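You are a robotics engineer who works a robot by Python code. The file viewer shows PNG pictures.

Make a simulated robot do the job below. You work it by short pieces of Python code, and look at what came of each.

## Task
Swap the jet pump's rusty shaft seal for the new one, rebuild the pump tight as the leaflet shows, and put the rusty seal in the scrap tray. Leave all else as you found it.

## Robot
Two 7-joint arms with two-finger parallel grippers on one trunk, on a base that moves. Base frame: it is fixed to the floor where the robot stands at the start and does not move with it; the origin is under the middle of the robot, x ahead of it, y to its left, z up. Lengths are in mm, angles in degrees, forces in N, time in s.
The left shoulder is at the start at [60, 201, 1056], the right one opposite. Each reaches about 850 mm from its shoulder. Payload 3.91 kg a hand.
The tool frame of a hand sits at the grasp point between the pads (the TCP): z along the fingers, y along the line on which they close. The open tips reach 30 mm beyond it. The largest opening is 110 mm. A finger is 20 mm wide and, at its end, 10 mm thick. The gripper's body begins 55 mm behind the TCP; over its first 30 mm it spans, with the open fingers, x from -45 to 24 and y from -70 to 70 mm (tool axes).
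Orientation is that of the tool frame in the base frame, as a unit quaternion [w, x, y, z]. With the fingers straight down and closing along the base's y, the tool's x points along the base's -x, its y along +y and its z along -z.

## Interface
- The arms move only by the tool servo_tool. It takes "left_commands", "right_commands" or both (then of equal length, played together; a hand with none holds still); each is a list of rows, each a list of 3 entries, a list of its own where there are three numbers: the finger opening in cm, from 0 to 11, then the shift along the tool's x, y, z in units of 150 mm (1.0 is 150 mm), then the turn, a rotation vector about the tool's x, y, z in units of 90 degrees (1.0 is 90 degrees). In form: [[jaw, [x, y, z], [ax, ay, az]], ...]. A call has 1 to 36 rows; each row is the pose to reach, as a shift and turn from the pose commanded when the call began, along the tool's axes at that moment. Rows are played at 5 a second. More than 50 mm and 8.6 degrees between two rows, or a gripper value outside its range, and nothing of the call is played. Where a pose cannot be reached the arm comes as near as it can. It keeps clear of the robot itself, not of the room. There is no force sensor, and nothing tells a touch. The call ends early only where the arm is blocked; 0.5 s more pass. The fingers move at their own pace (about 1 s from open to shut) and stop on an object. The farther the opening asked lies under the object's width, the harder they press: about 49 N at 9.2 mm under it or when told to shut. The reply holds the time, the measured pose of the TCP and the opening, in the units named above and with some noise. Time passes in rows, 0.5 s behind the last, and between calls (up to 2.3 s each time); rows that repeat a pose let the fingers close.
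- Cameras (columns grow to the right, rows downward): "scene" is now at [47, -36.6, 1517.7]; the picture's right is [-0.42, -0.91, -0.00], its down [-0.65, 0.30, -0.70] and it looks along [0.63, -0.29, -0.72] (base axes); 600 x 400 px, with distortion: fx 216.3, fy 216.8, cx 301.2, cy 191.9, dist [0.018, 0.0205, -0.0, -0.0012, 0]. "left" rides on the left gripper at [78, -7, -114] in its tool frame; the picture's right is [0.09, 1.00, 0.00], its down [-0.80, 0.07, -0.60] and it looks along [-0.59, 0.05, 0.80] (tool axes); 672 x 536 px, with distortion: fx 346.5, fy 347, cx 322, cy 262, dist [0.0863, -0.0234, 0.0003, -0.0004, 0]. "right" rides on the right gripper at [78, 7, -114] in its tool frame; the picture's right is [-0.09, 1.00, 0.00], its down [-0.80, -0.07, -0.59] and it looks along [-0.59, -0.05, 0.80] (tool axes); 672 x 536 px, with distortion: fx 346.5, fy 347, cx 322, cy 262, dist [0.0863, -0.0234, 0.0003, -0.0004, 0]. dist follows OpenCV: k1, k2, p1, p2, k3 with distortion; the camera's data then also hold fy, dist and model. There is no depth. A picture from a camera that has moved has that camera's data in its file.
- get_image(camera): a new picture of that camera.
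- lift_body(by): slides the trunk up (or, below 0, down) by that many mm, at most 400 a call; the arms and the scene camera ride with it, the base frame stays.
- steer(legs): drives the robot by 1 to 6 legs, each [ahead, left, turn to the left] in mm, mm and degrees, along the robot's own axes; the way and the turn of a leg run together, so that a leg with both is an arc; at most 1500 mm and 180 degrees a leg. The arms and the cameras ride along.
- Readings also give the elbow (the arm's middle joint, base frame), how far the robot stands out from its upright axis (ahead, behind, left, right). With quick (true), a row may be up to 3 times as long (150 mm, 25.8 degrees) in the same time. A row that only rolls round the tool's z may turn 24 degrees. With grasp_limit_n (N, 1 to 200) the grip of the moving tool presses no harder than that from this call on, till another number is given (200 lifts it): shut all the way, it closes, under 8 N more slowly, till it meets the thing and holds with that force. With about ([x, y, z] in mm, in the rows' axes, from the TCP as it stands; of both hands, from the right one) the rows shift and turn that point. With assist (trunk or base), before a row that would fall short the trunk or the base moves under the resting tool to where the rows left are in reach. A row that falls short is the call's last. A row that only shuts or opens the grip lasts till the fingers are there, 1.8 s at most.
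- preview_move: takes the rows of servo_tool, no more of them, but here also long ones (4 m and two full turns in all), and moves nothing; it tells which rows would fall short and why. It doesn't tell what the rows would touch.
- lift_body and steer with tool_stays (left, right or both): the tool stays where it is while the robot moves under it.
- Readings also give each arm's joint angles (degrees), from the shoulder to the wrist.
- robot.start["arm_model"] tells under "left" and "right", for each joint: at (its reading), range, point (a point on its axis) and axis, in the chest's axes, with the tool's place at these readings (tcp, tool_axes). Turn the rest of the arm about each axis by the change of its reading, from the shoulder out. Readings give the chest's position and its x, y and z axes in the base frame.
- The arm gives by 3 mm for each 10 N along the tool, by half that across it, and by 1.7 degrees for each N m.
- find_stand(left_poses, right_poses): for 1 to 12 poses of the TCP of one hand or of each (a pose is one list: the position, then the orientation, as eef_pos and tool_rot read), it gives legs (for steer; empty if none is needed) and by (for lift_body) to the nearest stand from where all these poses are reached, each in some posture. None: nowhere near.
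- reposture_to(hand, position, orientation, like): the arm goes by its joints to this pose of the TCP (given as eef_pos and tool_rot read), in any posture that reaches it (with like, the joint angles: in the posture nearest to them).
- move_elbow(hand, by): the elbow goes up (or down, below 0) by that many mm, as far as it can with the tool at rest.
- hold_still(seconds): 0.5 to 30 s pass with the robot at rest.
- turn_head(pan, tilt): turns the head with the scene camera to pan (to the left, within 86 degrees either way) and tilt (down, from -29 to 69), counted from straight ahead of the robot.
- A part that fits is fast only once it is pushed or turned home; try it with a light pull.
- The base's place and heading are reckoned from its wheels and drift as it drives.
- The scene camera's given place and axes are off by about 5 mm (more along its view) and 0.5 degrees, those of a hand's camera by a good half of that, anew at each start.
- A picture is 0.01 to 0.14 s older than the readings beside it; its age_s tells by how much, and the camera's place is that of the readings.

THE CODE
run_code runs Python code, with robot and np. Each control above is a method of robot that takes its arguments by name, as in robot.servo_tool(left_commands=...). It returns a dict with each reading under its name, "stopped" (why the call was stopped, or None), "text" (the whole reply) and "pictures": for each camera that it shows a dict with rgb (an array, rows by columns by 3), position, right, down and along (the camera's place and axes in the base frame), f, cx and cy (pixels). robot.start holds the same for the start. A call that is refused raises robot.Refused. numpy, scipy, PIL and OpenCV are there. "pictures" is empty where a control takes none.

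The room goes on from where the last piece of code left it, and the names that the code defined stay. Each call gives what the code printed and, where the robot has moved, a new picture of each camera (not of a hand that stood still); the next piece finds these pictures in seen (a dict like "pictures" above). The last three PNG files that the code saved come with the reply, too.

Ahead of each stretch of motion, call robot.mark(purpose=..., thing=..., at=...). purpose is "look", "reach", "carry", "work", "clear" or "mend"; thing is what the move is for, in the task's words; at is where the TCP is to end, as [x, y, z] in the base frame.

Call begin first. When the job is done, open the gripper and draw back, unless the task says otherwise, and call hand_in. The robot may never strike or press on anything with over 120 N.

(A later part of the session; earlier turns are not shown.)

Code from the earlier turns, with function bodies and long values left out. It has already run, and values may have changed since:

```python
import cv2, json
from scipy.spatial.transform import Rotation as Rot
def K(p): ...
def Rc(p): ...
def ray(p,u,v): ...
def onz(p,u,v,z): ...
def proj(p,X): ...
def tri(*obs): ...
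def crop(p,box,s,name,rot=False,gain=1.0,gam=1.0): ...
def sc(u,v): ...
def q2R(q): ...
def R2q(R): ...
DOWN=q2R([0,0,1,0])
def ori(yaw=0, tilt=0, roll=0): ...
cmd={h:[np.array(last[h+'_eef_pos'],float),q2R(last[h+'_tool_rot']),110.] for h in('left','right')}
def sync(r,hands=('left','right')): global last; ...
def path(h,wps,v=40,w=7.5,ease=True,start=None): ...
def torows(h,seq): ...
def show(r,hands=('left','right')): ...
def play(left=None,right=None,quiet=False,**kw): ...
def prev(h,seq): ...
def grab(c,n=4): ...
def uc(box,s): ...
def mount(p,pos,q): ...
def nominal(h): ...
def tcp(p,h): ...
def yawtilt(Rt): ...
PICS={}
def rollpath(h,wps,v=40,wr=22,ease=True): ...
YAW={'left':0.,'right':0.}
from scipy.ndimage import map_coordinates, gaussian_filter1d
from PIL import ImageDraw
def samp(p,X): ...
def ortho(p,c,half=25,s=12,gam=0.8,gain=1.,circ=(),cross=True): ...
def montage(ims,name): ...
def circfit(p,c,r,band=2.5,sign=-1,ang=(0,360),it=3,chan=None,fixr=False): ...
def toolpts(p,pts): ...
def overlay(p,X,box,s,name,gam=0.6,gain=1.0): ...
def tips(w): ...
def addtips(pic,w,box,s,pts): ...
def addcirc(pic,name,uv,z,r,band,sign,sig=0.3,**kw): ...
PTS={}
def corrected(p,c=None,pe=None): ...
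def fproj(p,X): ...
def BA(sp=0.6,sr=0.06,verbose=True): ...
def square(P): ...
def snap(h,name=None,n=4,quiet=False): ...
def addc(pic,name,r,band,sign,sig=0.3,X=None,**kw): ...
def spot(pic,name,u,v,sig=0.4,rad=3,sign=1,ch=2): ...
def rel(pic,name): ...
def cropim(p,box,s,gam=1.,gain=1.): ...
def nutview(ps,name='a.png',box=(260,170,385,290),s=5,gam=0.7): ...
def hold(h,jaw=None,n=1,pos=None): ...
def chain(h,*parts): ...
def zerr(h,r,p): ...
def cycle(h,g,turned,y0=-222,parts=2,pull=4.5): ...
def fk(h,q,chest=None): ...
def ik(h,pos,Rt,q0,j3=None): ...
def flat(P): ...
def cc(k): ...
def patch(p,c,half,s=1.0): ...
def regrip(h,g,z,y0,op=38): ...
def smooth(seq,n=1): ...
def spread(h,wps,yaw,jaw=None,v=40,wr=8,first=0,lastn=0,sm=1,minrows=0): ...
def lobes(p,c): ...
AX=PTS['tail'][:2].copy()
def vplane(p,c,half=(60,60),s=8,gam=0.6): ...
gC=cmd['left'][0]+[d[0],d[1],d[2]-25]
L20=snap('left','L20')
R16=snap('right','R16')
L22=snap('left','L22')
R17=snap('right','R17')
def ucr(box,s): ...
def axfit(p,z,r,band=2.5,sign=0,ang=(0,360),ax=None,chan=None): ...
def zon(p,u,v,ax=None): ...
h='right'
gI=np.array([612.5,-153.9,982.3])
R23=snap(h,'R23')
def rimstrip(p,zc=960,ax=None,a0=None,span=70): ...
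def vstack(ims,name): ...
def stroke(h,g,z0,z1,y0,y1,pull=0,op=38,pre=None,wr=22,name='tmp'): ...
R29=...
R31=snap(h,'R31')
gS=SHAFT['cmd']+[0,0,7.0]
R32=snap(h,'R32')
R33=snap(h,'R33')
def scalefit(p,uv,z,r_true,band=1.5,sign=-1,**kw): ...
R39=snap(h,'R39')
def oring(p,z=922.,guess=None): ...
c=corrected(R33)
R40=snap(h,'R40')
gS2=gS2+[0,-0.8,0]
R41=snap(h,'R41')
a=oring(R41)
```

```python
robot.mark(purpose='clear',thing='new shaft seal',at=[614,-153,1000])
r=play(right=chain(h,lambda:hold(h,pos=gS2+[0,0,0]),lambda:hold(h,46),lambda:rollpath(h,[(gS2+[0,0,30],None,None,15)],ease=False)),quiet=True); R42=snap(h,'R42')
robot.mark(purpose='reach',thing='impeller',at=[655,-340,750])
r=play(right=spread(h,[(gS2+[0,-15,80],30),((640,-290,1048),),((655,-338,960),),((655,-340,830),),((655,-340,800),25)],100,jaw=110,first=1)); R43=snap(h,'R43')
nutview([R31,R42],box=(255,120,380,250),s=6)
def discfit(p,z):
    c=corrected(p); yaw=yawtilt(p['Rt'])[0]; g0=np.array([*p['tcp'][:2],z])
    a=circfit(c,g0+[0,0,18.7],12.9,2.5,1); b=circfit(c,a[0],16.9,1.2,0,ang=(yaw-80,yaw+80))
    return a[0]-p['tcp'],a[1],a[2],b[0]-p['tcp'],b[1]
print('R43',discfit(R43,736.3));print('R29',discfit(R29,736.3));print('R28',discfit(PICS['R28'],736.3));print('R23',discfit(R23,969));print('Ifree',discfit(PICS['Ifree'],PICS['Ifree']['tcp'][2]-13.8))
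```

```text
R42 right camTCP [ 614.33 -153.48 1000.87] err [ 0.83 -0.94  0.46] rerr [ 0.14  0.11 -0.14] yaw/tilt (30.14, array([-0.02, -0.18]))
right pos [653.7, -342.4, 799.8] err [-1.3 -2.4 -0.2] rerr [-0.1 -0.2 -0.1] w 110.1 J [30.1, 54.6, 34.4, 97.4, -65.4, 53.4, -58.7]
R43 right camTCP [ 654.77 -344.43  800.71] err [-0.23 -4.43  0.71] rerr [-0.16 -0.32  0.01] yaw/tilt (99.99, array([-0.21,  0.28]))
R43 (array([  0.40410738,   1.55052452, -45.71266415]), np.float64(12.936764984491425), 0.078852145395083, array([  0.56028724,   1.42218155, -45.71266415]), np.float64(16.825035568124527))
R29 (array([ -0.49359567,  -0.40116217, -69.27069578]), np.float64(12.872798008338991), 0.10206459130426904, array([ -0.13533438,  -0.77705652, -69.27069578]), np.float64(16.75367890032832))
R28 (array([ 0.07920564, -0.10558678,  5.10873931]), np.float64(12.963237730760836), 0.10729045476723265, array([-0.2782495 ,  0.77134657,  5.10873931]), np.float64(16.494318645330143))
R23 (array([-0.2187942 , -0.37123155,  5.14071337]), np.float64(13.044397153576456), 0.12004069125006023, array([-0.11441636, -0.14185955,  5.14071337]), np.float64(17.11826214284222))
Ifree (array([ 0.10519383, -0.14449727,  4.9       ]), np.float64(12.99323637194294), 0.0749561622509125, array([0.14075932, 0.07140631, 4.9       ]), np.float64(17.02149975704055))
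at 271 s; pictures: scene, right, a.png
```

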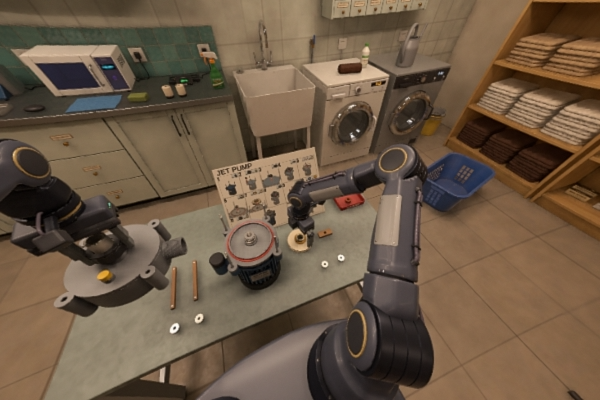

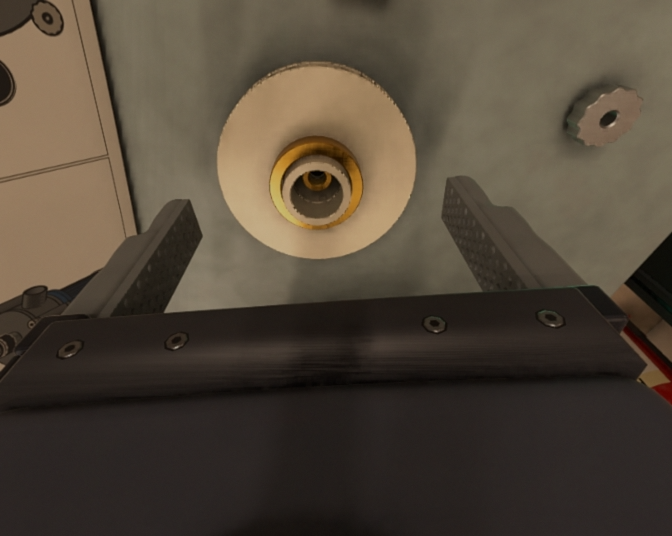

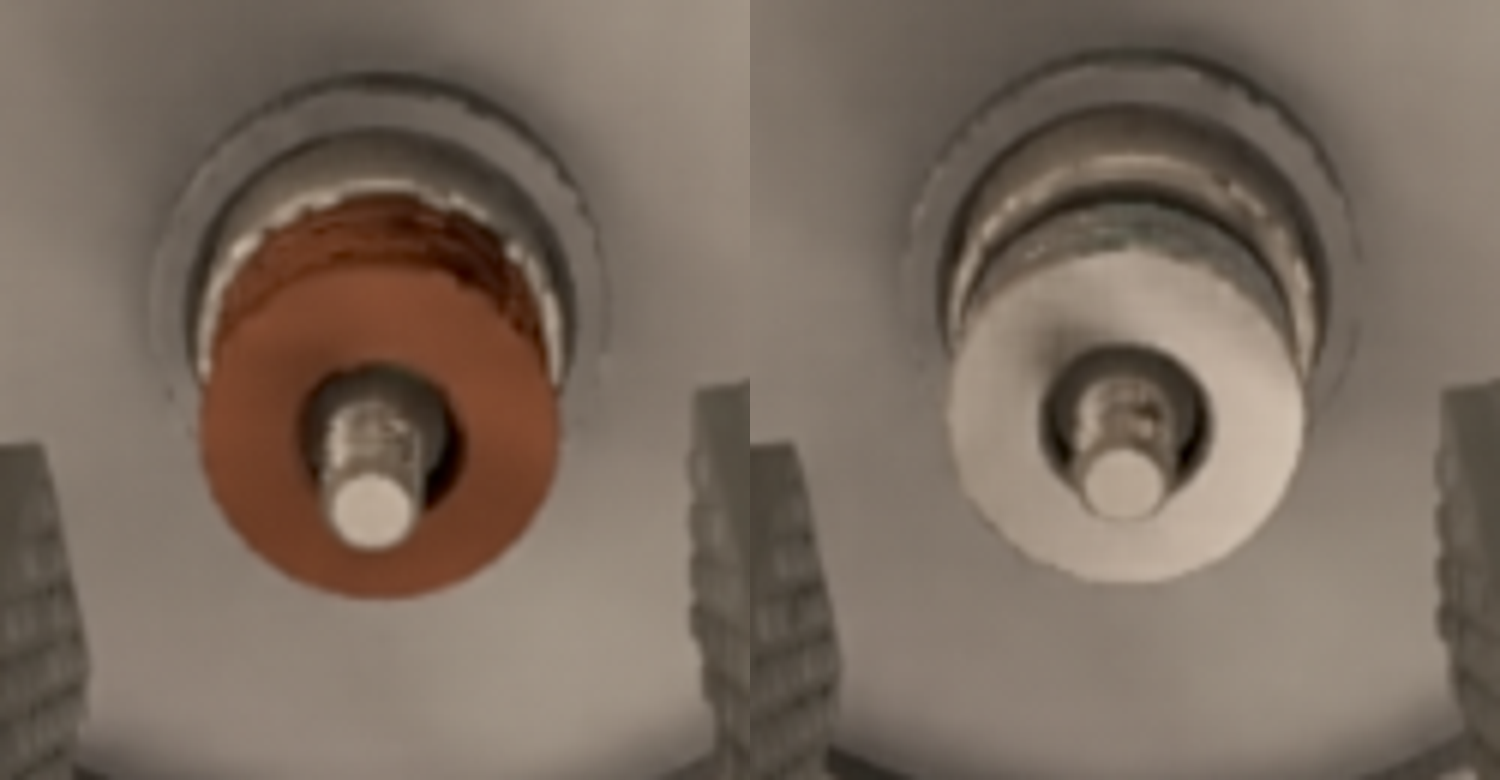

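```python
gT=np.array([655.3,-338.8,750.6])
r=play(right=chain(h,lambda:rollpath(h,[(gT+[0,0,25],None,None,18),(gT,None,None,9)],ease=False),lambda:hold(h,0))); R44=snap(h,'R44')
print('R44',discfit(R44,R44['tcp'][2]-13.8))
robot.mark(purpose='carry',thing='impeller',at=gI.tolist())
seq=spread(h,[(gT+[0,0,50],20),((655,-340,1010),),((635,-270,1068),30),(gI+[0,0,85],25),(gI+[0,0,50],20),(gI+[0,0,27],12)],232,first=1,lastn=2)
print(len(seq)); r=play(right=seq); R45=snap(h,'R45')
print('R45',discfit(R45,R45['tcp'][2]-13.8))
for nm in('Ifree','R26','R45'):
    p=PICS[nm]; a=oring(p); print(nm,(a[0]-p['tcp']).round(2),round(a[1],2),round(a[2],2),'tilt',yawtilt(p['Rt']))
```

```text
right pos [655.1, -340.9, 750.8] err [-0.2 -2.1  0.2] rerr [ 0.  -0.2  0. ] w 100.9 J [29.5, 61.0, 30.6, 95.4, -71.0, 49.1, -55.4]
R44 right camTCP [ 655.15 -340.14  750.94] err [-0.15 -1.34  0.34] rerr [ 0.05 -0.17  0.1 ] yaw/tilt (99.9, array([0.02, 0.18]))
R44 (array([ 0.14217058, -1.12161944,  4.9       ]), np.float64(12.785704521453177), 0.11855322657750733, array([-0.17946206,  0.16183034,  4.9       ]), np.float64(16.008875398336265))
21
right pos [614.4, -154.5, 1007.9] err [ 1.9 -0.6 -1.4] rerr [ 0.1 -0.1  0.2] w 100.6 J [13.3, 52.8, 67.0, 93.9, -59.7, 87.8, -164.8]
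R45 right camTCP [ 612.93 -155.47 1008.07] err [ 0.43 -1.57 -1.23] rerr [ 0.04 -0.12  0.26] yaw/tilt (-128.26, array([-0.1 , -0.07]))
R45 (array([0.92119628, 0.73248169, 4.9       ]), np.float64(12.787442656844414), 0.12894729990764553, array([0.9874931 , 0.95687551, 4.9       ]), np.float64(16.730015465386412))
Ifree [ -1.11   0.09 -70.52] 72.48 0.02 tilt (-122.91, array([-0.09, -0.04]))
R26 [  -0.72   -1.64 -101.22] 73.03 0.03 tilt (-123.1, array([-0.06, -0.07]))
R45 [-1.690e+00 -6.000e-02 -8.607e+01] 72.86 0.04 tilt (-128.26, array([-0.1 , -0.07]))
at 278 s; pictures: scene, right
```

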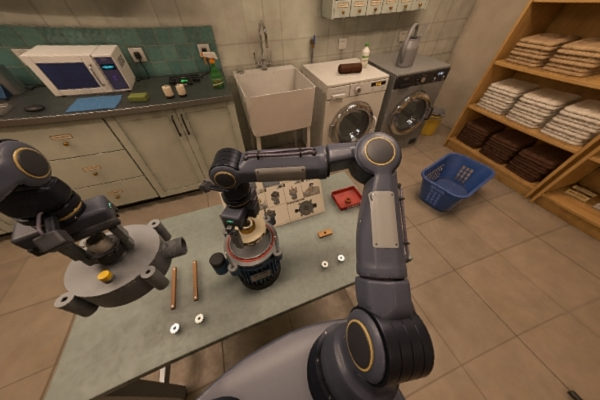

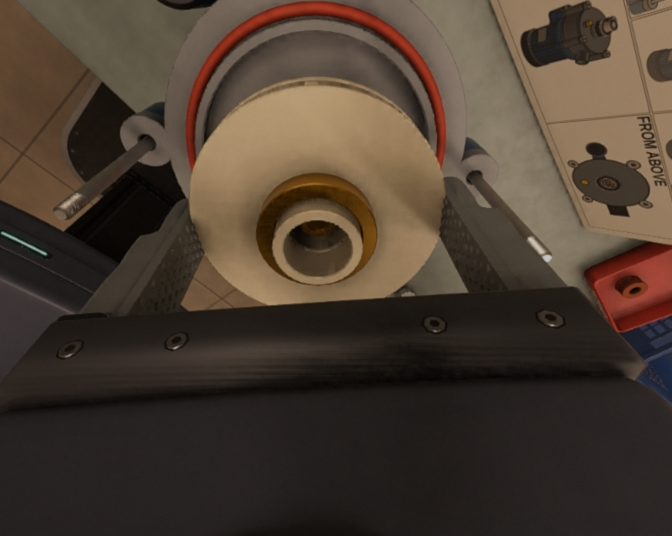

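```python
gI2=gI+[-0.5,0.3,1.6]
r=play(right=rollpath(h,[(gI2+[0,0,2.5],None,None,4)],ease=False)); R46=snap(h,'R46')
a=oring(R46); print((a[0]-R46['tcp']).round(2),a[1],discfit(R46,R46['tcp'][2]-15.4))
```

```text
right pos [613.0, -153.7, 989.9] err [ 1.  -0.1  3.5] rerr [0.1 0.1 0.2] w 100.5 J [13.7, 54.0, 65.7, 95.5, -61.2, 85.6, -164.0]
R46 right camTCP [ 613.1  -153.44  989.37] err [1.1  0.16 2.97] rerr [ 0.12 -0.04  0.26] yaw/tilt (-128.26, array([-0.12,  0.04]))
[ -1.06  -0.35 -67.37] 72.61119280403487 (array([0.27780811, 0.17500758, 3.3       ]), np.float64(12.957025869465063), 0.12406409245548478, array([0.2160163 , 0.28206977, 3.3       ]), np.float64(16.921200252757586))
at 279 s; pictures: scene, right
```

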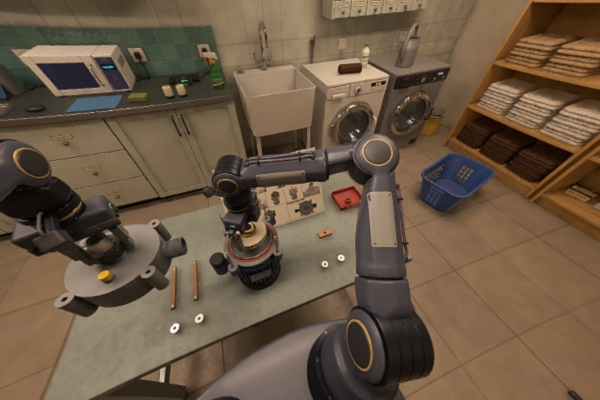

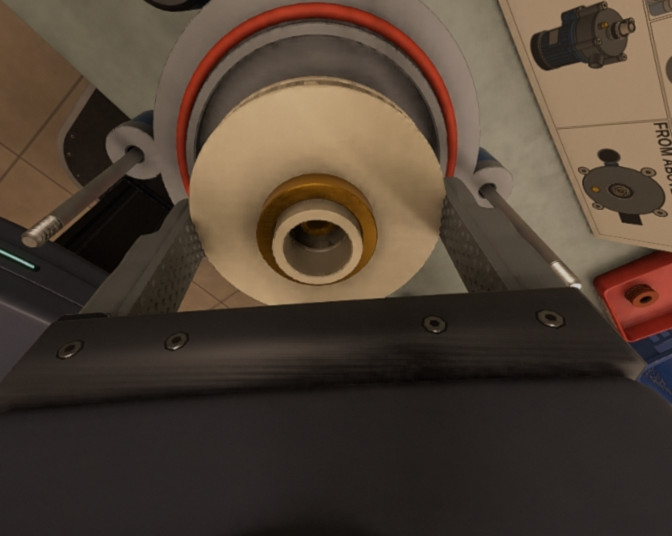

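```python
robot.mark(purpose='work',thing='impeller',at=gI2.tolist())
gI2=gI2+[0.3,0,0]
r=play(right=rollpath(h,[(gI2+[0,0,1.8],-126,None)],wr=20)); R47=snap(h,'R47')
r=play(right=rollpath(h,[(gI2+[0,0,8.5],None,None,4)],ease=False)); p=snap(h,'tmp'); print('pull',zerr(h,r,p))
tI=358
```

```text
right pos [612.6, -152.6, 989.4] err [0.3 1.  3.7] rerr [-0.1 -0.2 -0. ] w 100.5 J [-30.6, 35.0, -4.6, 95.4, -17.7, 60.1, 162.6]
R47 right camTCP [ 613.56 -154.88  988.12] err [ 1.26 -1.28  2.42] rerr [ 0.07 -0.08  0.06] yaw/tilt (-126.06, array([-0.1 , -0.02]))
right pos [612.7, -152.6, 989.5] err [ 0.4  1.  -2.9] rerr [ 0.1 -0.1  0.2] w 100.5 J [-29.7, 34.6, -3.2, 95.6, -18.5, 60.5, 163.5]
tmp right camTCP [ 613.6  -154.95  988.13] err [ 1.3  -1.35 -4.27] rerr [ 0.07 -0.09  0.11] yaw/tilt (-126.11, array([-0.11, -0.03]))
pull -3.3579704067167313
at 284 s; pictures: scene
```

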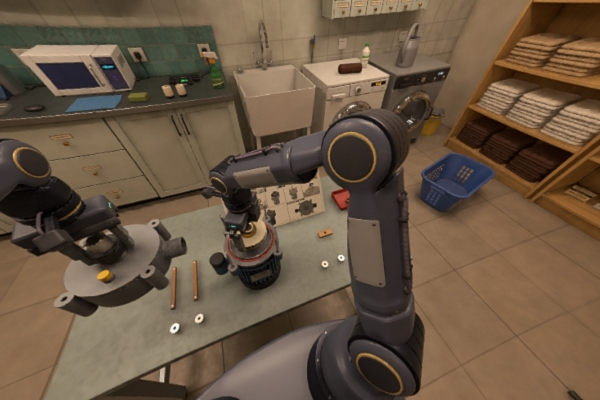

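```python
gI3=np.array([gI2[0]+0.2,gI2[1]-0.1,gI[2]+0.5])
r,p,ez=stroke(h,gI3,3.75,2.0,234,-126,op=110); tI+=360
r,p,ez=stroke(h,gI3,2.5,0.8,234,-126,op=110); tI+=360
r,p,ez=stroke(h,gI3,1.25,0,234,-96,op=110,name='R48'); tI+=330
print(tI)
def impview(ps,name='a.png'): montage([cropim(q,(230,60,410,300),3.4,0.7) for q in ps],name)
impview([R23,R46,p])
```

```text
stroke 234 -126 w 100.4 100.3 J7 -165.8 163.7 [611.8, -153.5, 985.2] [ 612.6 -153.4  983.7] ez -0.1 rerr [ 0.  -0.1  0.3] None
stroke 234 -126 w 100.5 100.4 J7 -165.6 163.9 [611.1, -152.7, 984.5] [ 613.2 -154.5  982.5] ez 0.2 rerr [-0.1 -0.1  0.1] None
stroke 234 -96 w 100.5 100.5 J7 -165.8 137.0 [612.3, -153.5, 981.5] [ 613.2 -153.3  983. ] ez -0.8 rerr [ 0.1 -0.   0.5] None
1408
at 312 s; pictures: scene, right, a.png
```

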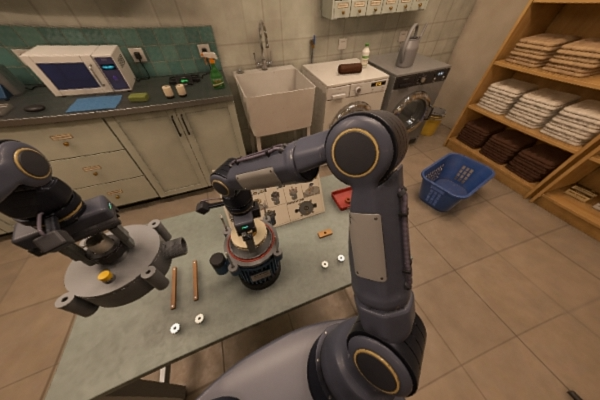

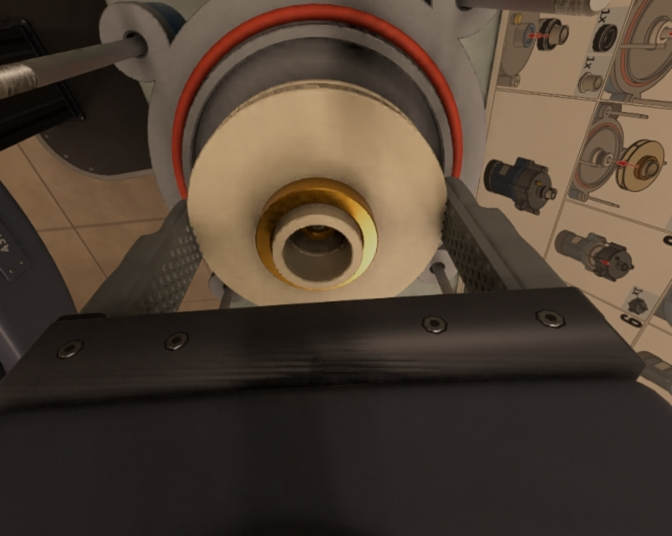

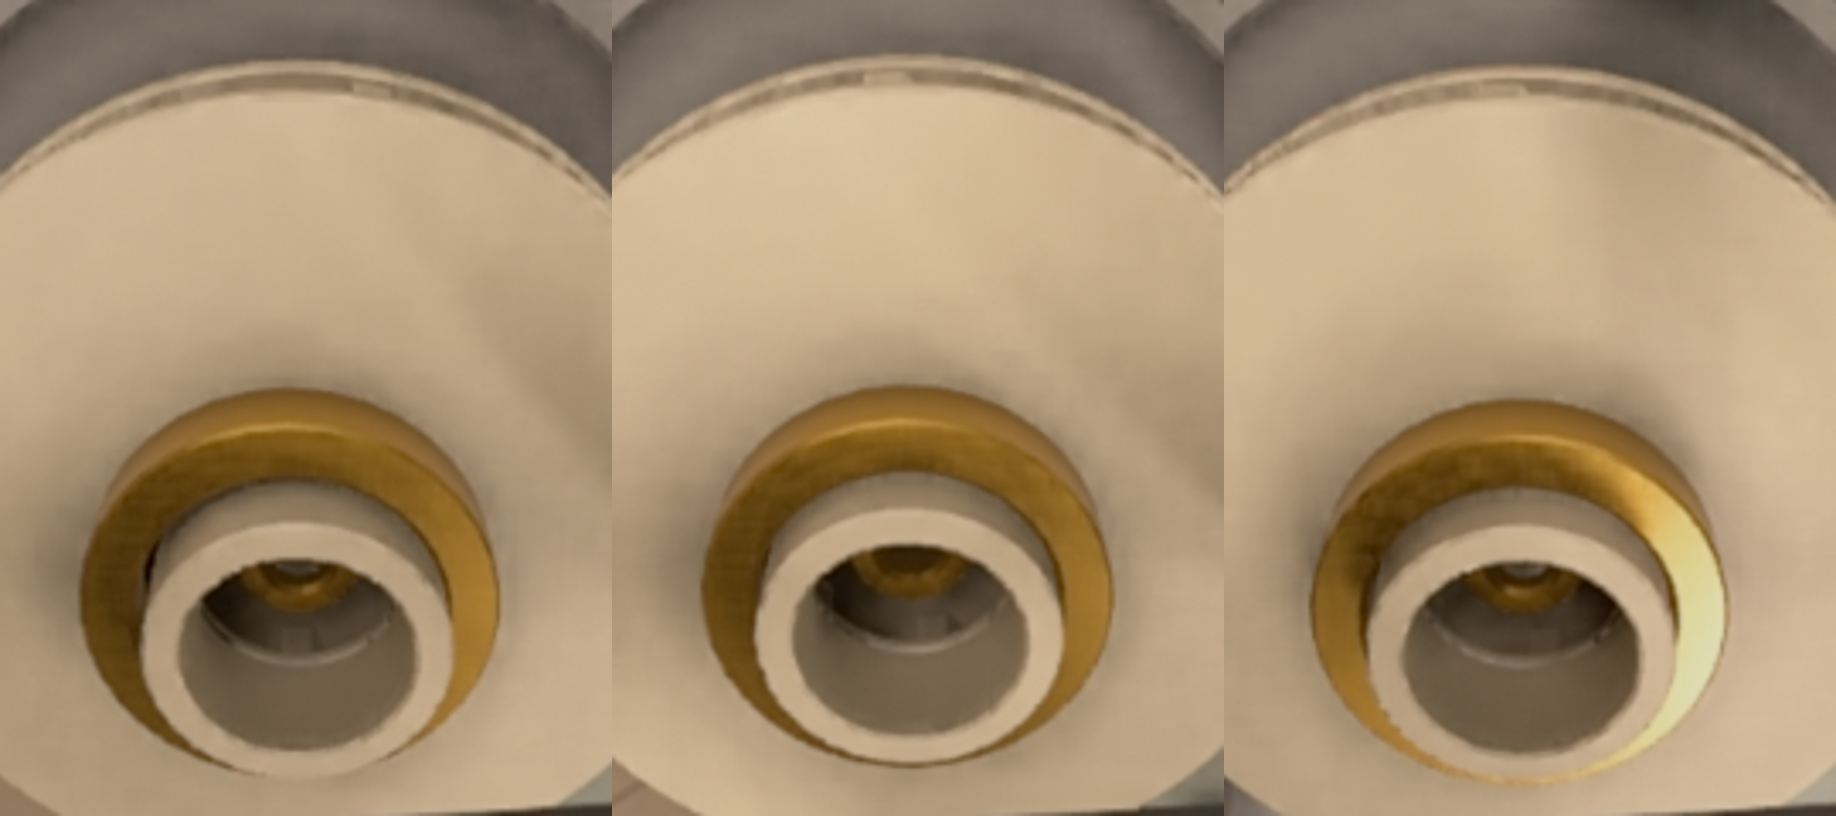

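```python
def tighten(h,yaws,lim=1.6,wr=8,name='tight'):
    for y in yaws:
        r=play(**{h:rollpath(h,[(None,y,None)],wr=wr,ease=False)},quiet=True); p=snap(h,name,quiet=True)
        e=((cmd[h][1].inv()*p['Rt']).as_rotvec(degrees=True)[2]+(cmd[h][1].inv()*p['eefR']).as_rotvec(degrees=True)[2])/2
        print(y,'lag',round(-e,2),'w',r[h+'_gripper_width'],'J7',r[h+'_joint angles'][6],r[h+'_eef_pos'],r['stopped'])
        if -e>lim or r['stopped']: break
    return p
p=tighten(h,[-116,-123,-128,-131,-134],name='R49')
impview([R23,p])
```

```text
-116 lag 0.33 w 100.5 J7 154.7 [612.3, -153.5, 981.4] None
-123 lag 0.36 w 100.5 J7 160.7 [612.3, -153.5, 981.4] None
-128 lag 0.57 w 100.5 J7 164.8 [612.3, -153.5, 981.4] None
-131 lag 1.29 w 100.5 J7 166.8 [611.9, -154.0, 981.4] None
-134 lag 2.48 w 99.7 J7 167.2 [612.3, -154.1, 983.8] None
at 315 s; pictures: scene, right, a.png
```

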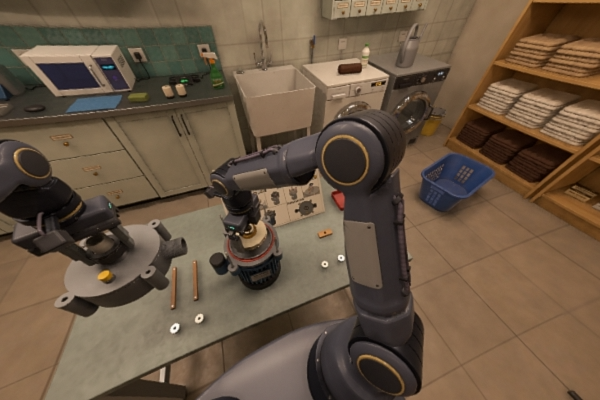

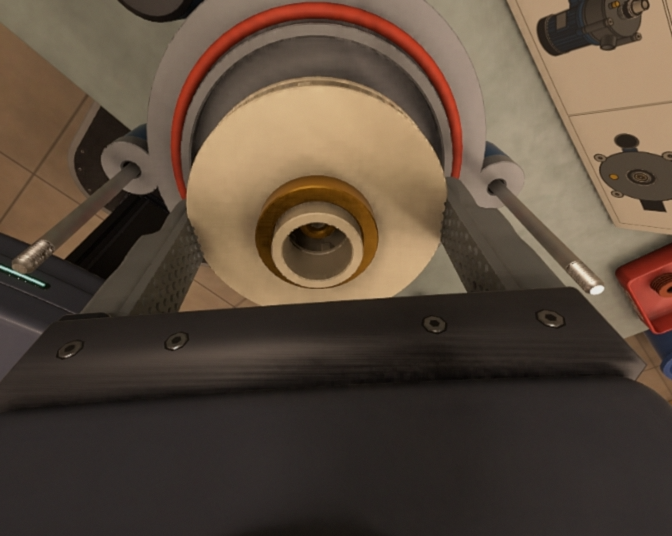

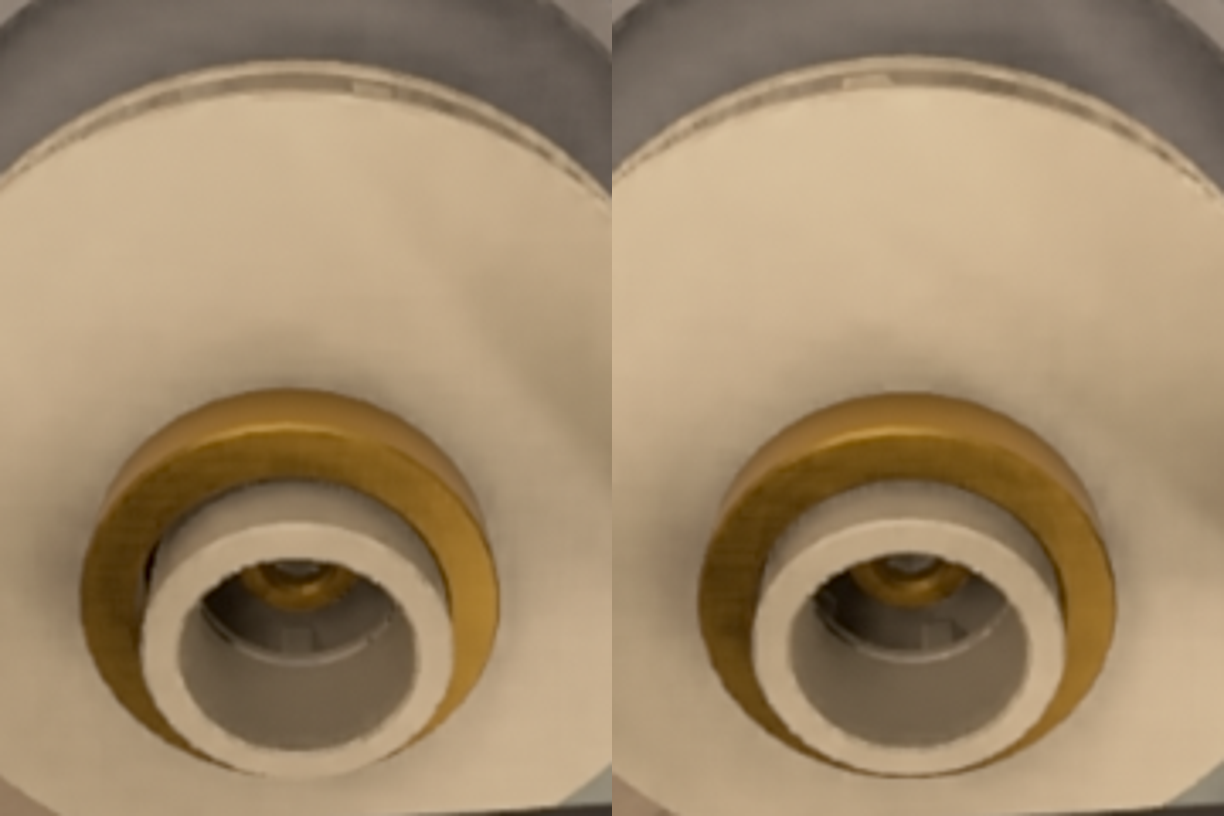

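```python
robot.mark(purpose='clear',thing='impeller',at=[612,-154,1050])
h='right'
r=play(right=chain(h,lambda:rollpath(h,[(None,-131.7,None)],ease=False),lambda:hold(h,110),lambda:spread(h,[(gI3+[0,0,25],12),(gI3+[0,0,68],20)],-110,first=2,sm=0)),quiet=True)
R50=snap(h,'R50')
c=corrected(R50)
montage([cropim(R50,(150,0,490,300),3,0.7)],'a.png')
# right: to the side view while unwinding
n=27; p0_=cmd[h][0].copy(); p1_=np.array([600,-350,1070.]); sr=[]
for i in range(1,n+1):
    s=i/n; sp=min(1,i/14.); sp=sp*sp*(3-2*sp); st=max(0,(i-12)/15.)
    sr.append((p0_+(p1_-p0_)*sp+[0,0,15*np.sin(np.pi*sp)],Rot.from_euler('z',85,degrees=True)*Rot.from_euler('y',-35*st,degrees=True)*Rot.from_euler('z',(-110-85)*(1-s),degrees=True)*DOWN,110-20*s))
print(max(np.degrees((a[1].inv()*b[1]).magnitude()) for a,b in zip(sr,sr[1:])))
robot.mark(purpose='carry',thing='pump casing',at=gC.tolist())
sl=chain('left',lambda:hold('left',n=12),lambda:spread('left',[((610,60,1138),22),(gC+[0,50,108],25),(gC+[0,0,100],14)],10.7))
print(len(sl),len(sr))
r=play(left=sl,right=sr); YAW['right']=85
L25=snap('left','L25');R51=snap('right','R51')
montage([cropim(R17,(220,100,450,300),4,0.55).rotate(180),cropim(R51,(220,100,450,300),4,0.55).rotate(180)],'b.png')
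```

```text
R50 right camTCP [ 611.89 -153.65 1050.  ] err [-0.61  0.05 -0.8 ] rerr [ 0.17 -0.21 -0.03] yaw/tilt (-109.97, array([-0.23, -0.14]))
7.589316653482607
27 27
left pos [612.6, -151.3, 1132.9] err [-0.9 -0.4 -0.2] rerr [0.1 0.1 0. ] w 55.8 J [-47.5, 37.0, -12.7, 69.9, -8.3, 85.8, 48.8]
right pos [601.4, -349.6, 1069.9] err [ 1.4  0.4 -0.1] rerr [ 0.  -0.1  0.2] w 90.3 J [25.2, 13.4, 15.3, 96.7, 12.4, 70.6, -100.0]
L25 left camTCP [ 613.72 -151.9  1133.38] err [ 0.26 -1.04  0.28] rerr [ 0.12  0.15 -0.01] yaw/tilt (10.71, array([-0.13, -0.15]))
R51 right camTCP [ 600.41 -349.56 1069.61] err [ 0.41  0.44 -0.39] rerr [ 0.06 -0.03  0.32] yaw/tilt (84.61, array([ 2.92, 32.76]))
at 325 s; pictures: scene, right, left, a.png, b.png
```

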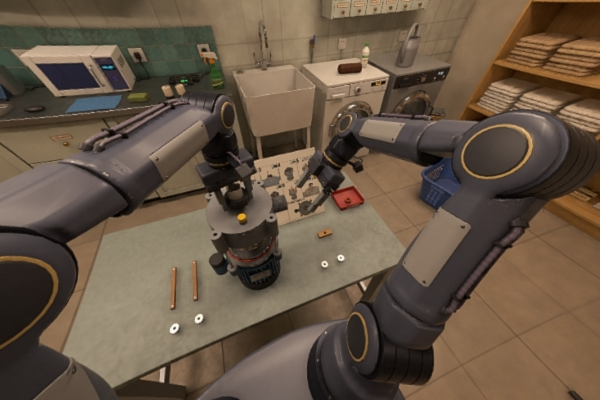

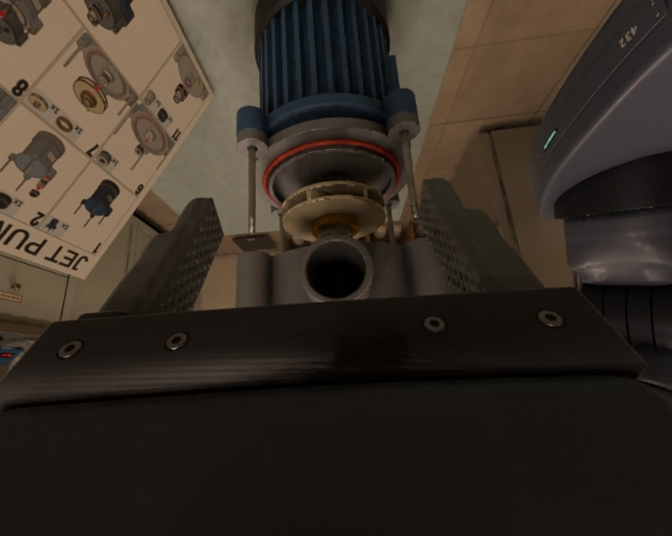

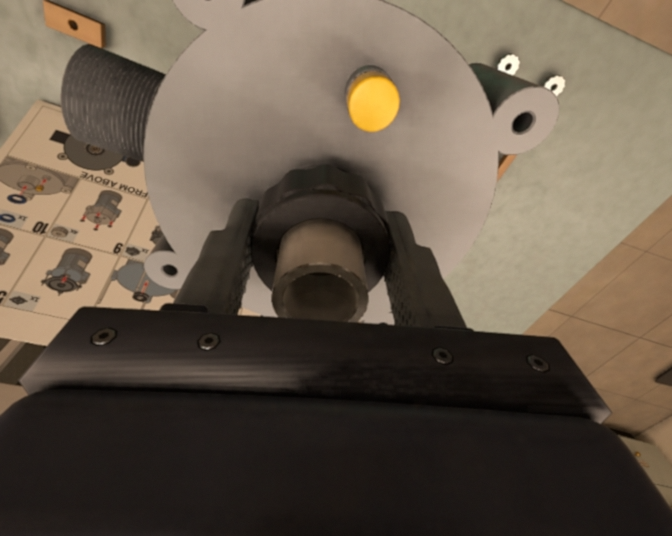

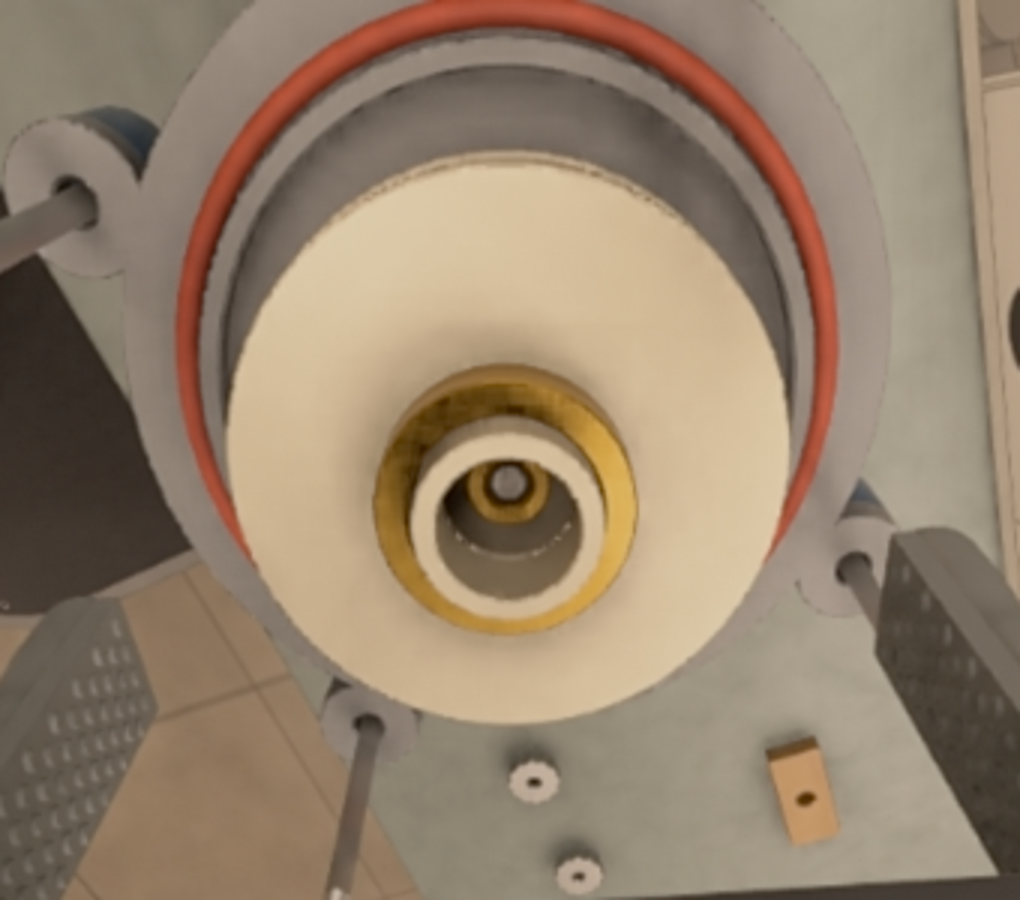

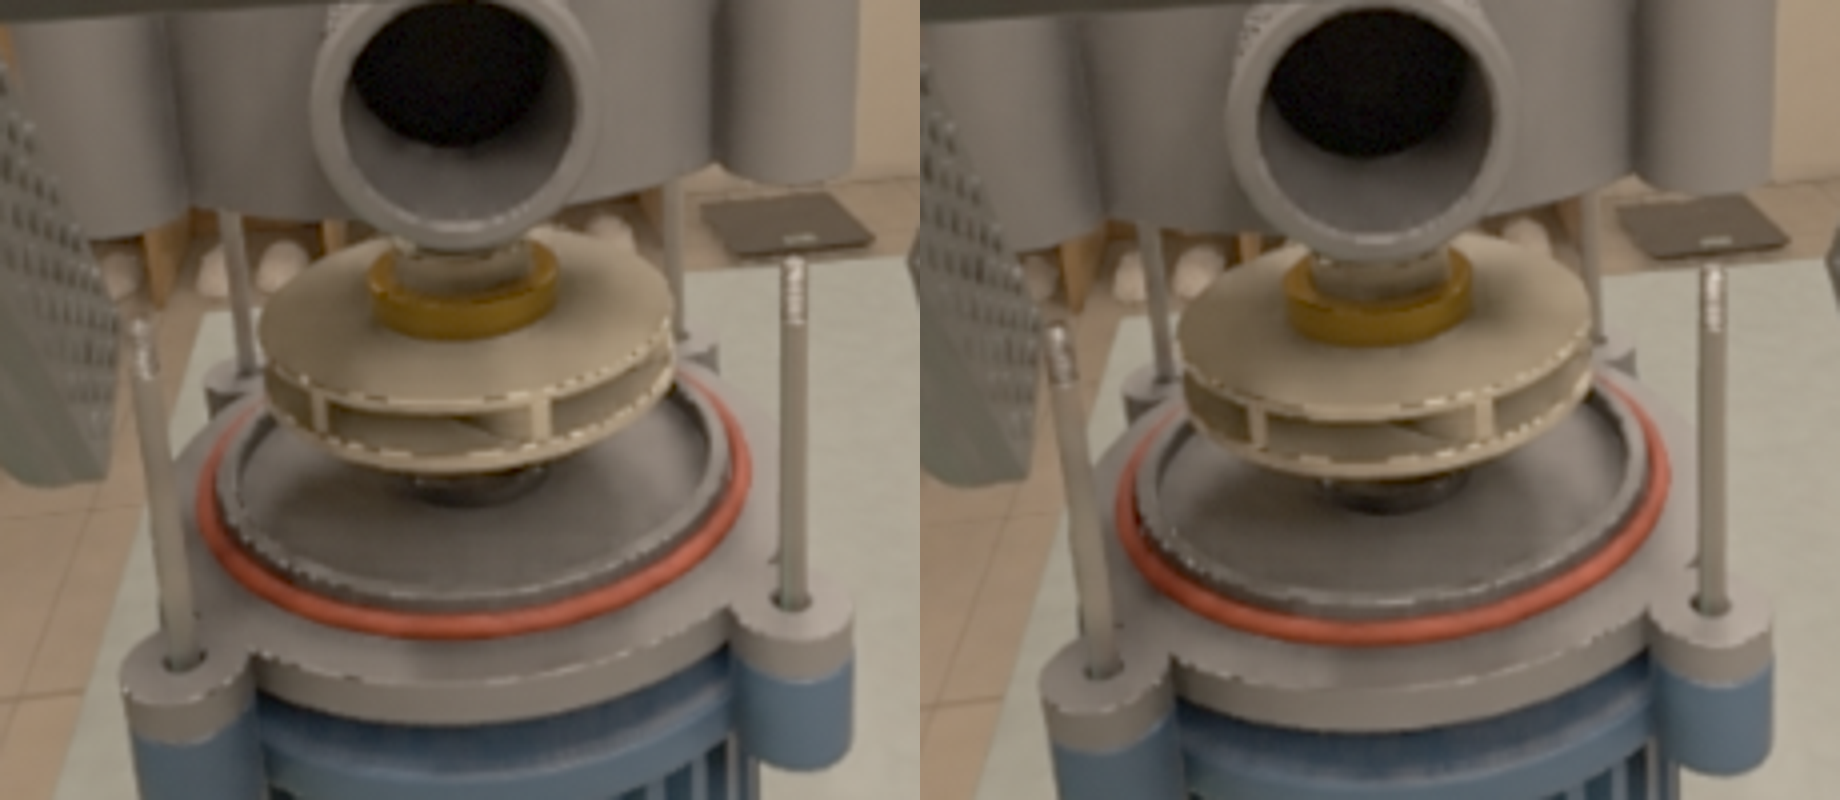

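```python
def gray(p): return cv2.cvtColor(np.clip(p['rgb'],0,255).astype(np.uint8),cv2.COLOR_RGB2GRAY)
def track(pa,pb,pts,win=21,init=None):
    a=np.float32(pts).reshape(-1,1,2); b=a.copy() if init is None else np.float32(init).reshape(-1,1,2)
    b,st,err=cv2.calcOpticalFlowPyrLK(gray(pa),gray(pb),a,b,winSize=(win,win),maxLevel=1,flags=cv2.OPTFLOW_USE_INITIAL_FLOW,criteria=(3,50,0.001)); return b[:,0]
pts=[(373,100),(524,122),(170,270),(320,290),(200,28)]
print('in hand L22->L25',(track(L22,L25,pts,41)-pts).round(2)); print('L20->L22 plug',(track(L20,L22,[(373,100),(320,290)],61)-[(373,100),(320,290)]).round(2))
# casing model in the tool frame from the seated picture
def lugfit(p,g0,r=14):
    return circfit(corrected(p),g0,r,2,0,ang=(60,210))
print('FL lug seated',lugfit(L20,[*PTS['FL'][:2],991])[0]-L20['tcp'],'now',lugfit(L25,[*PTS['FL'][:2],991+L25['tcp'][2]-L20['tcp'][2]])[0]-L25['tcp'])
# right view: vertical strips along the studs
def strip(p,xy,z0=900,z1=1060,s=6,half=22):
    return vplane(p,[*xy,(z0+z1)/2],(half,(z1-z0)/2),s,0.5)
c=corrected(R51);c17=corrected(R17);c16=corrected(R16)
ims=[]
for q in(c16,c17,c):
    for k in('FR','BR'):
        im=strip(q,PTS[k][:2]); d=ImageDraw.Draw(im); d.line([(im.width/2,0),(im.width/2,im.height)],fill=(0,255,0)); ims.append(im)
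montage(ims,'a.png')
```

```text
in hand L22->L25 [[-0.09 -0.08]
 [ 0.02 -0.57]
 [ 0.01 -0.14]
 [-0.53 -0.87]
 [ 1.15 -0.55]]
L20->L22 plug [[-0.   -0.15]
 [ 0.44  0.09]]
FL lug seated [-61.67417961  70.05256732 -42.15347695] now [-62.64687917  70.33466393 -42.15347695]
at 325 s; pictures: a.png
```

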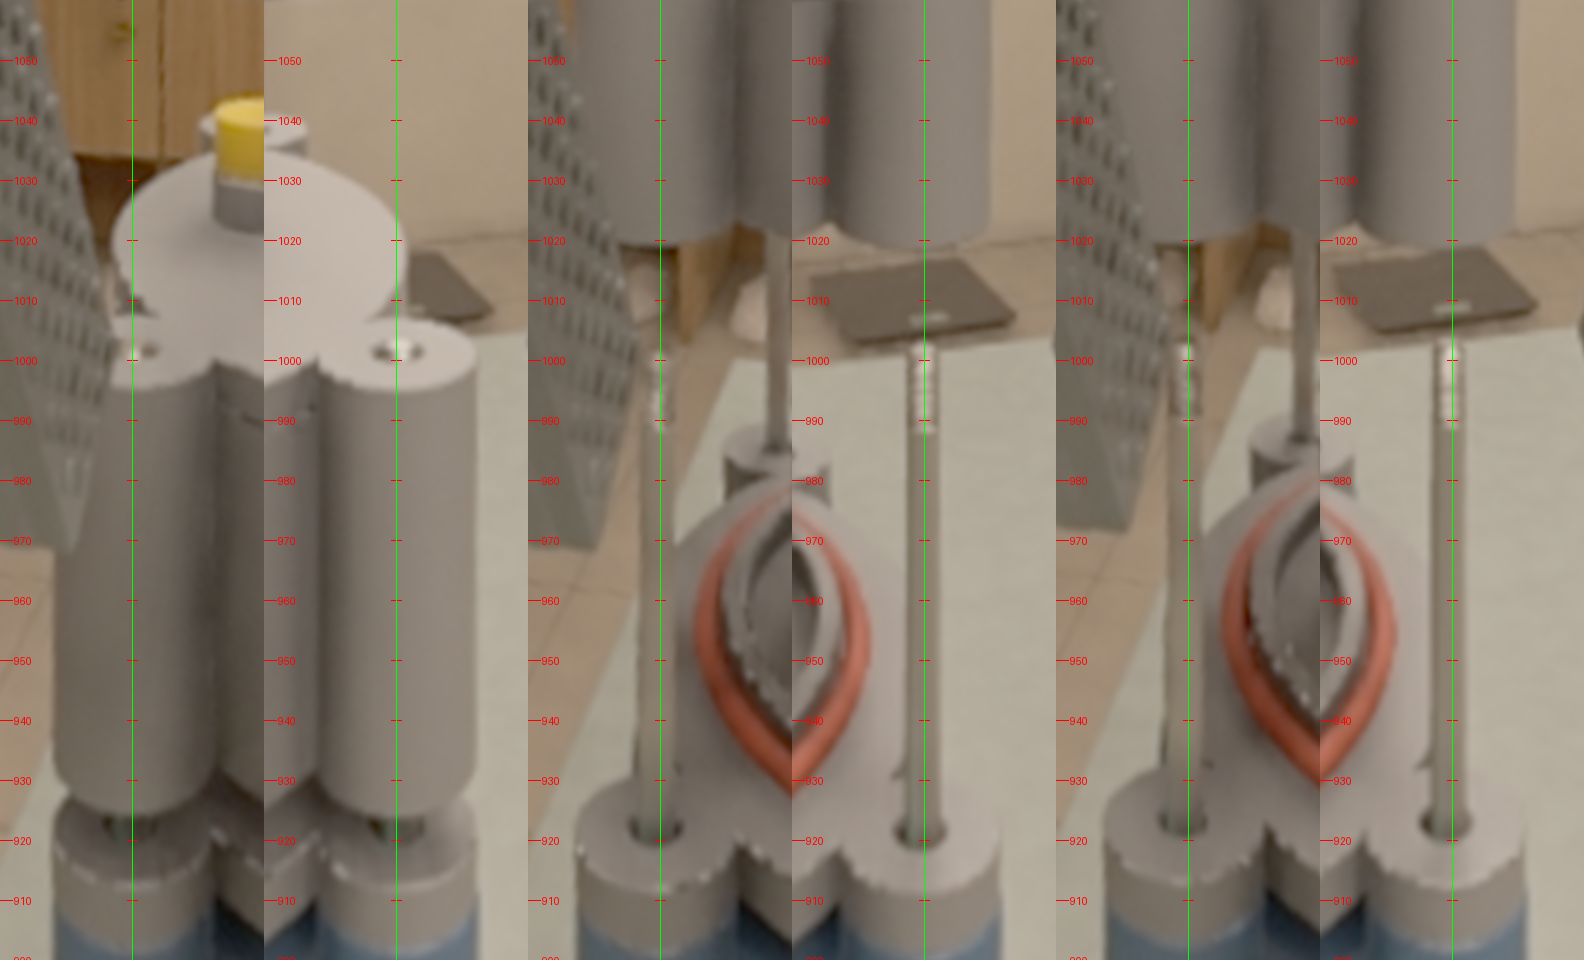

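```python
gC2=gC+[2.0,-1.0,0]
r=play(left=rollpath('left',[(gC2+[0,0,85],None,None,5)],ease=False)); L26=snap('left','L26'); R52=snap('right','R52',8)
def strips(ps,name='a.png',z0=975,z1=1045,s=10):
    ims=[]
    for q in ps:
        for k in('FR','BR'):
            im=vplane(corrected(q),[*PTS[k][:2],(z0+z1)/2],(20,(z1-z0)/2),s,0.5); ims.append(im)
    montage(ims,name)
strips([R52])
def edges(q,k,z):
    c=corrected(q); X0=np.array([*PTS[k][:2],0]); d=X0-c['position']; d[2]=0; d/=np.linalg.norm(d); e=np.array([d[1],-d[0],0])
    a=np.arange(-20,20,0.1); zs=np.arange(z[0],z[1],0.5); X=X0+a[None,:,None]*e+zs[:,None,None]*np.array([0,0,1.])
    v=samp(c,X).mean(0); g_=np.linalg.norm(gaussian_filter1d(v,3,axis=0,order=1),axis=1)
    from scipy.signal import find_peaks
    i,_=find_peaks(g_,height=g_.max()*0.15); return [(round(a[j],1),round(g_[j],2)) for j in i]
for k in('FR','BR'):
    print(k,'stud',edges(R52,k,(965,985)),'\n   lug',edges(R52,k,(1012,1030)),'\n   ref lug',edges(R16,k,(950,985)))
```

```text
left pos [615.1, -152.7, 1117.6] err [-0.4 -0.8 -0.5] rerr [0.1 0.1 0. ] w 55.8 J [-47.0, 37.4, -12.8, 72.1, -8.4, 83.1, 48.8]
L26 left camTCP [ 615.29 -152.04 1117.59] err [-0.17 -0.18 -0.5 ] rerr [0.31 0.05 0.  ] yaw/tilt (10.7, array([ 0.01, -0.31]))
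R52 right camTCP [ 600.03 -349.76 1069.53] err [ 0.03  0.24 -0.47] rerr [ 0.05 -0.04  0.35] yaw/tilt (84.58, array([ 2.91, 32.77]))
FR stud [(np.float64(-9.0), np.float64(1.12)), (np.float64(-8.1), np.float64(1.02)), (np.float64(-3.6), np.float64(4.22)), (np.float64(-2.0), np.float64(0.98)), (np.float64(2.2), np.float64(2.75)), (np.float64(10.1), np.float64(3.82)), (np.float64(11.8), np.float64(0.68))] 
   lug [(np.float64(-18.9), np.float64(0.85)), (np.float64(-17.5), np.float64(0.59)), (np.float64(-16.2), np.float64(1.01)), (np.float64(-15.0), np.float64(0.71)), (np.float64(-13.7), np.float64(0.87)), (np.float64(-12.6), np.float64(0.75)), (np.float64(-11.6), np.float64(0.29)), (np.float64(-10.6), np.float64(0.74)), (np.float64(-8.4), np.float64(0.86)), (np.float64(-6.5), np.float64(0.52)), (np.float64(-4.8), np.float64(0.24)), (np.float64(4.0), np.float64(0.25)), (np.float64(9.3), np.float64(0.81)), (np.float64(12.7), np.float64(0.93)), (np.float64(15.7), np.float64(0.63))] 
   ref lug [(np.float64(-13.2), np.float64(2.29)), (np.float64(-11.0), np.float64(0.57)), (np.float64(-9.4), np.float64(0.34)), (np.float64(7.1), np.float64(0.51)), (np.float64(9.3), np.float64(0.65)), (np.float64(13.7), np.float64(0.48)), (np.float64(16.6), np.float64(0.46))]
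BR stud [(np.float64(-16.3), np.float64(2.03)), (np.float64(-3.4), np.float64(9.52)), (np.float64(-2.0), np.float64(1.52)), (np.float64(2.2), np.float64(6.46))] 
   lug [(np.float64(-16.2), np.float64(1.68)), (np.float64(-14.4), np.float64(0.49)), (np.float64(-11.3), np.float64(1.17)), (np.float64(-8.8), np.float64(1.02)), (np.float64(-6.2), np.float64(0.59)), (np.float64(-3.2), np.float64(0.38)), (np.float64(-0.9), np.float64(0.42)), (np.float64(11.8), np.float64(1.5))] 
   ref lug [(np.float64(-17.3), np.float64(0.78)), (np.float64(-13.1), np.float64(1.54)), (np.float64(-11.0), np.float64(0.83)), (np.float64(-7.6), np.float64(1.07)), (np.float64(13.4), np.float64(5.0))]
at 326 s; pictures: scene, left, a.png
```

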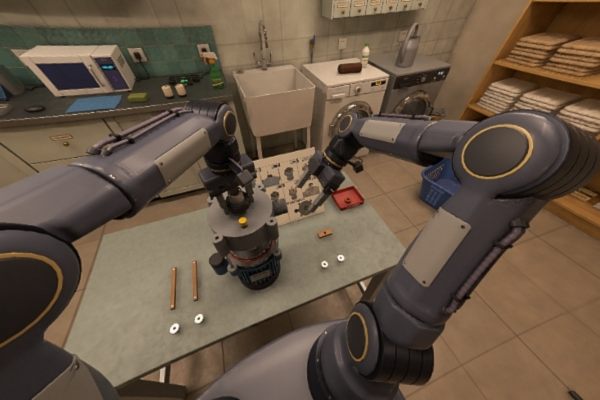

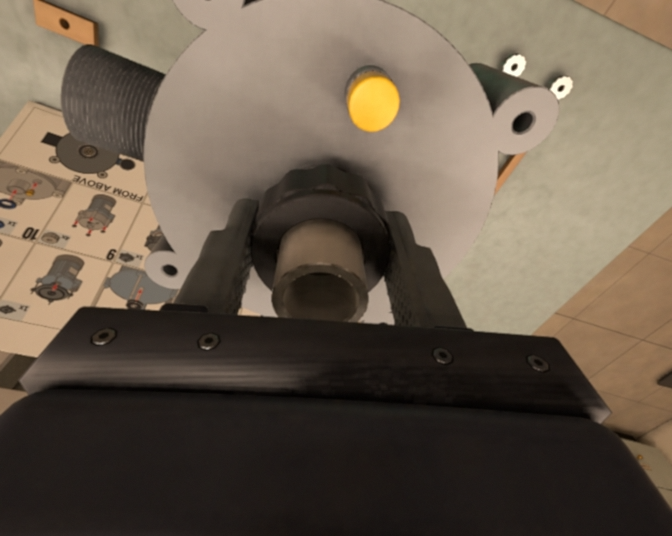

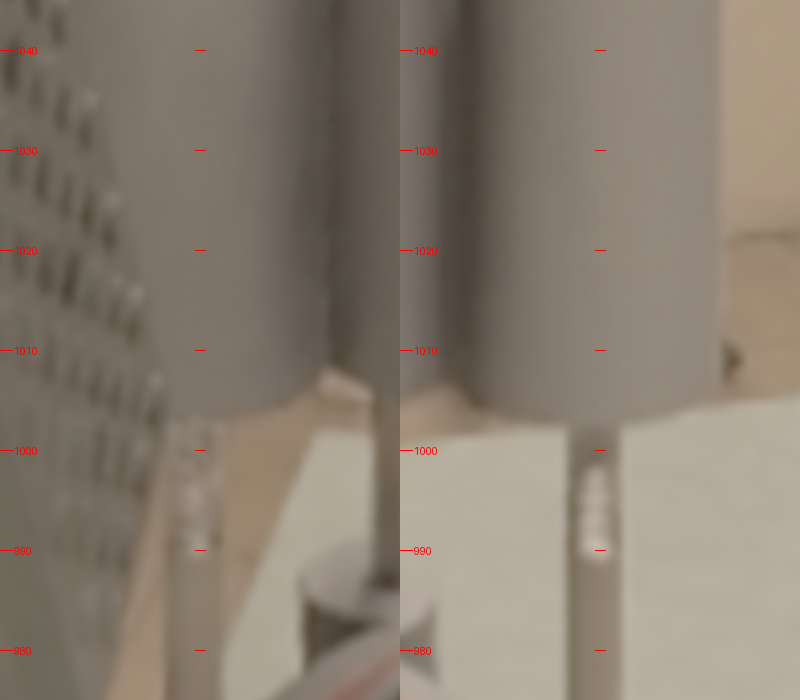

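```python
r=play(left=rollpath('left',[(gC2+[0.2,0,71],None,None,3.5)],ease=False)); L27=snap('left','L27'); ez=zerr('left',r,L27); print(ez)
if ez<2:
    r=play(left=rollpath('left',[(gC2+[0,0,14],None,None,10),(gC2+[0,0,3],None,None,4)],ease=False)); L28=snap('left','L28'); ez=zerr('left',r,L28); print(ez)
R53=snap('right','R53',8)
montage([cropim(R16,(220,100,450,300),4,0.55).rotate(180),cropim(R53,(220,100,450,300),4,0.55).rotate(180)],'b.png')
```

```text
left pos [618.2, -152.7, 1103.1] err [ 2.5 -0.8 -1. ] rerr [0.1 0.1 0. ] w 55.8 J [-46.6, 38.0, -12.8, 73.6, -8.4, 81.0, 48.8]
L27 left camTCP [ 616.2  -152.39 1103.82] err [ 0.54 -0.53 -0.28] rerr [ 0.05  0.13 -0.12] yaw/tilt (10.82, array([-0.12, -0.07]))
-0.7550290066958496
left pos [615.9, -152.4, 1033.9] err [ 0.4 -0.5 -2.2] rerr [0.1 0.1 0. ] w 55.8 J [-45.0, 40.7, -12.8, 82.1, -8.6, 69.5, 49.2]
L28 left camTCP [ 615.33 -152.7  1035.9 ] err [-0.13 -0.84 -0.19] rerr [ 0.09  0.14 -0.03] yaw/tilt (10.73, array([-0.12, -0.12]))
-1.5267716654104788
R53 right camTCP [ 600.21 -349.76 1069.43] err [ 0.21  0.24 -0.57] rerr [ 0.04 -0.04  0.35] yaw/tilt (84.58, array([ 2.91, 32.77]))
at 329 s; pictures: scene, left, b.png
```

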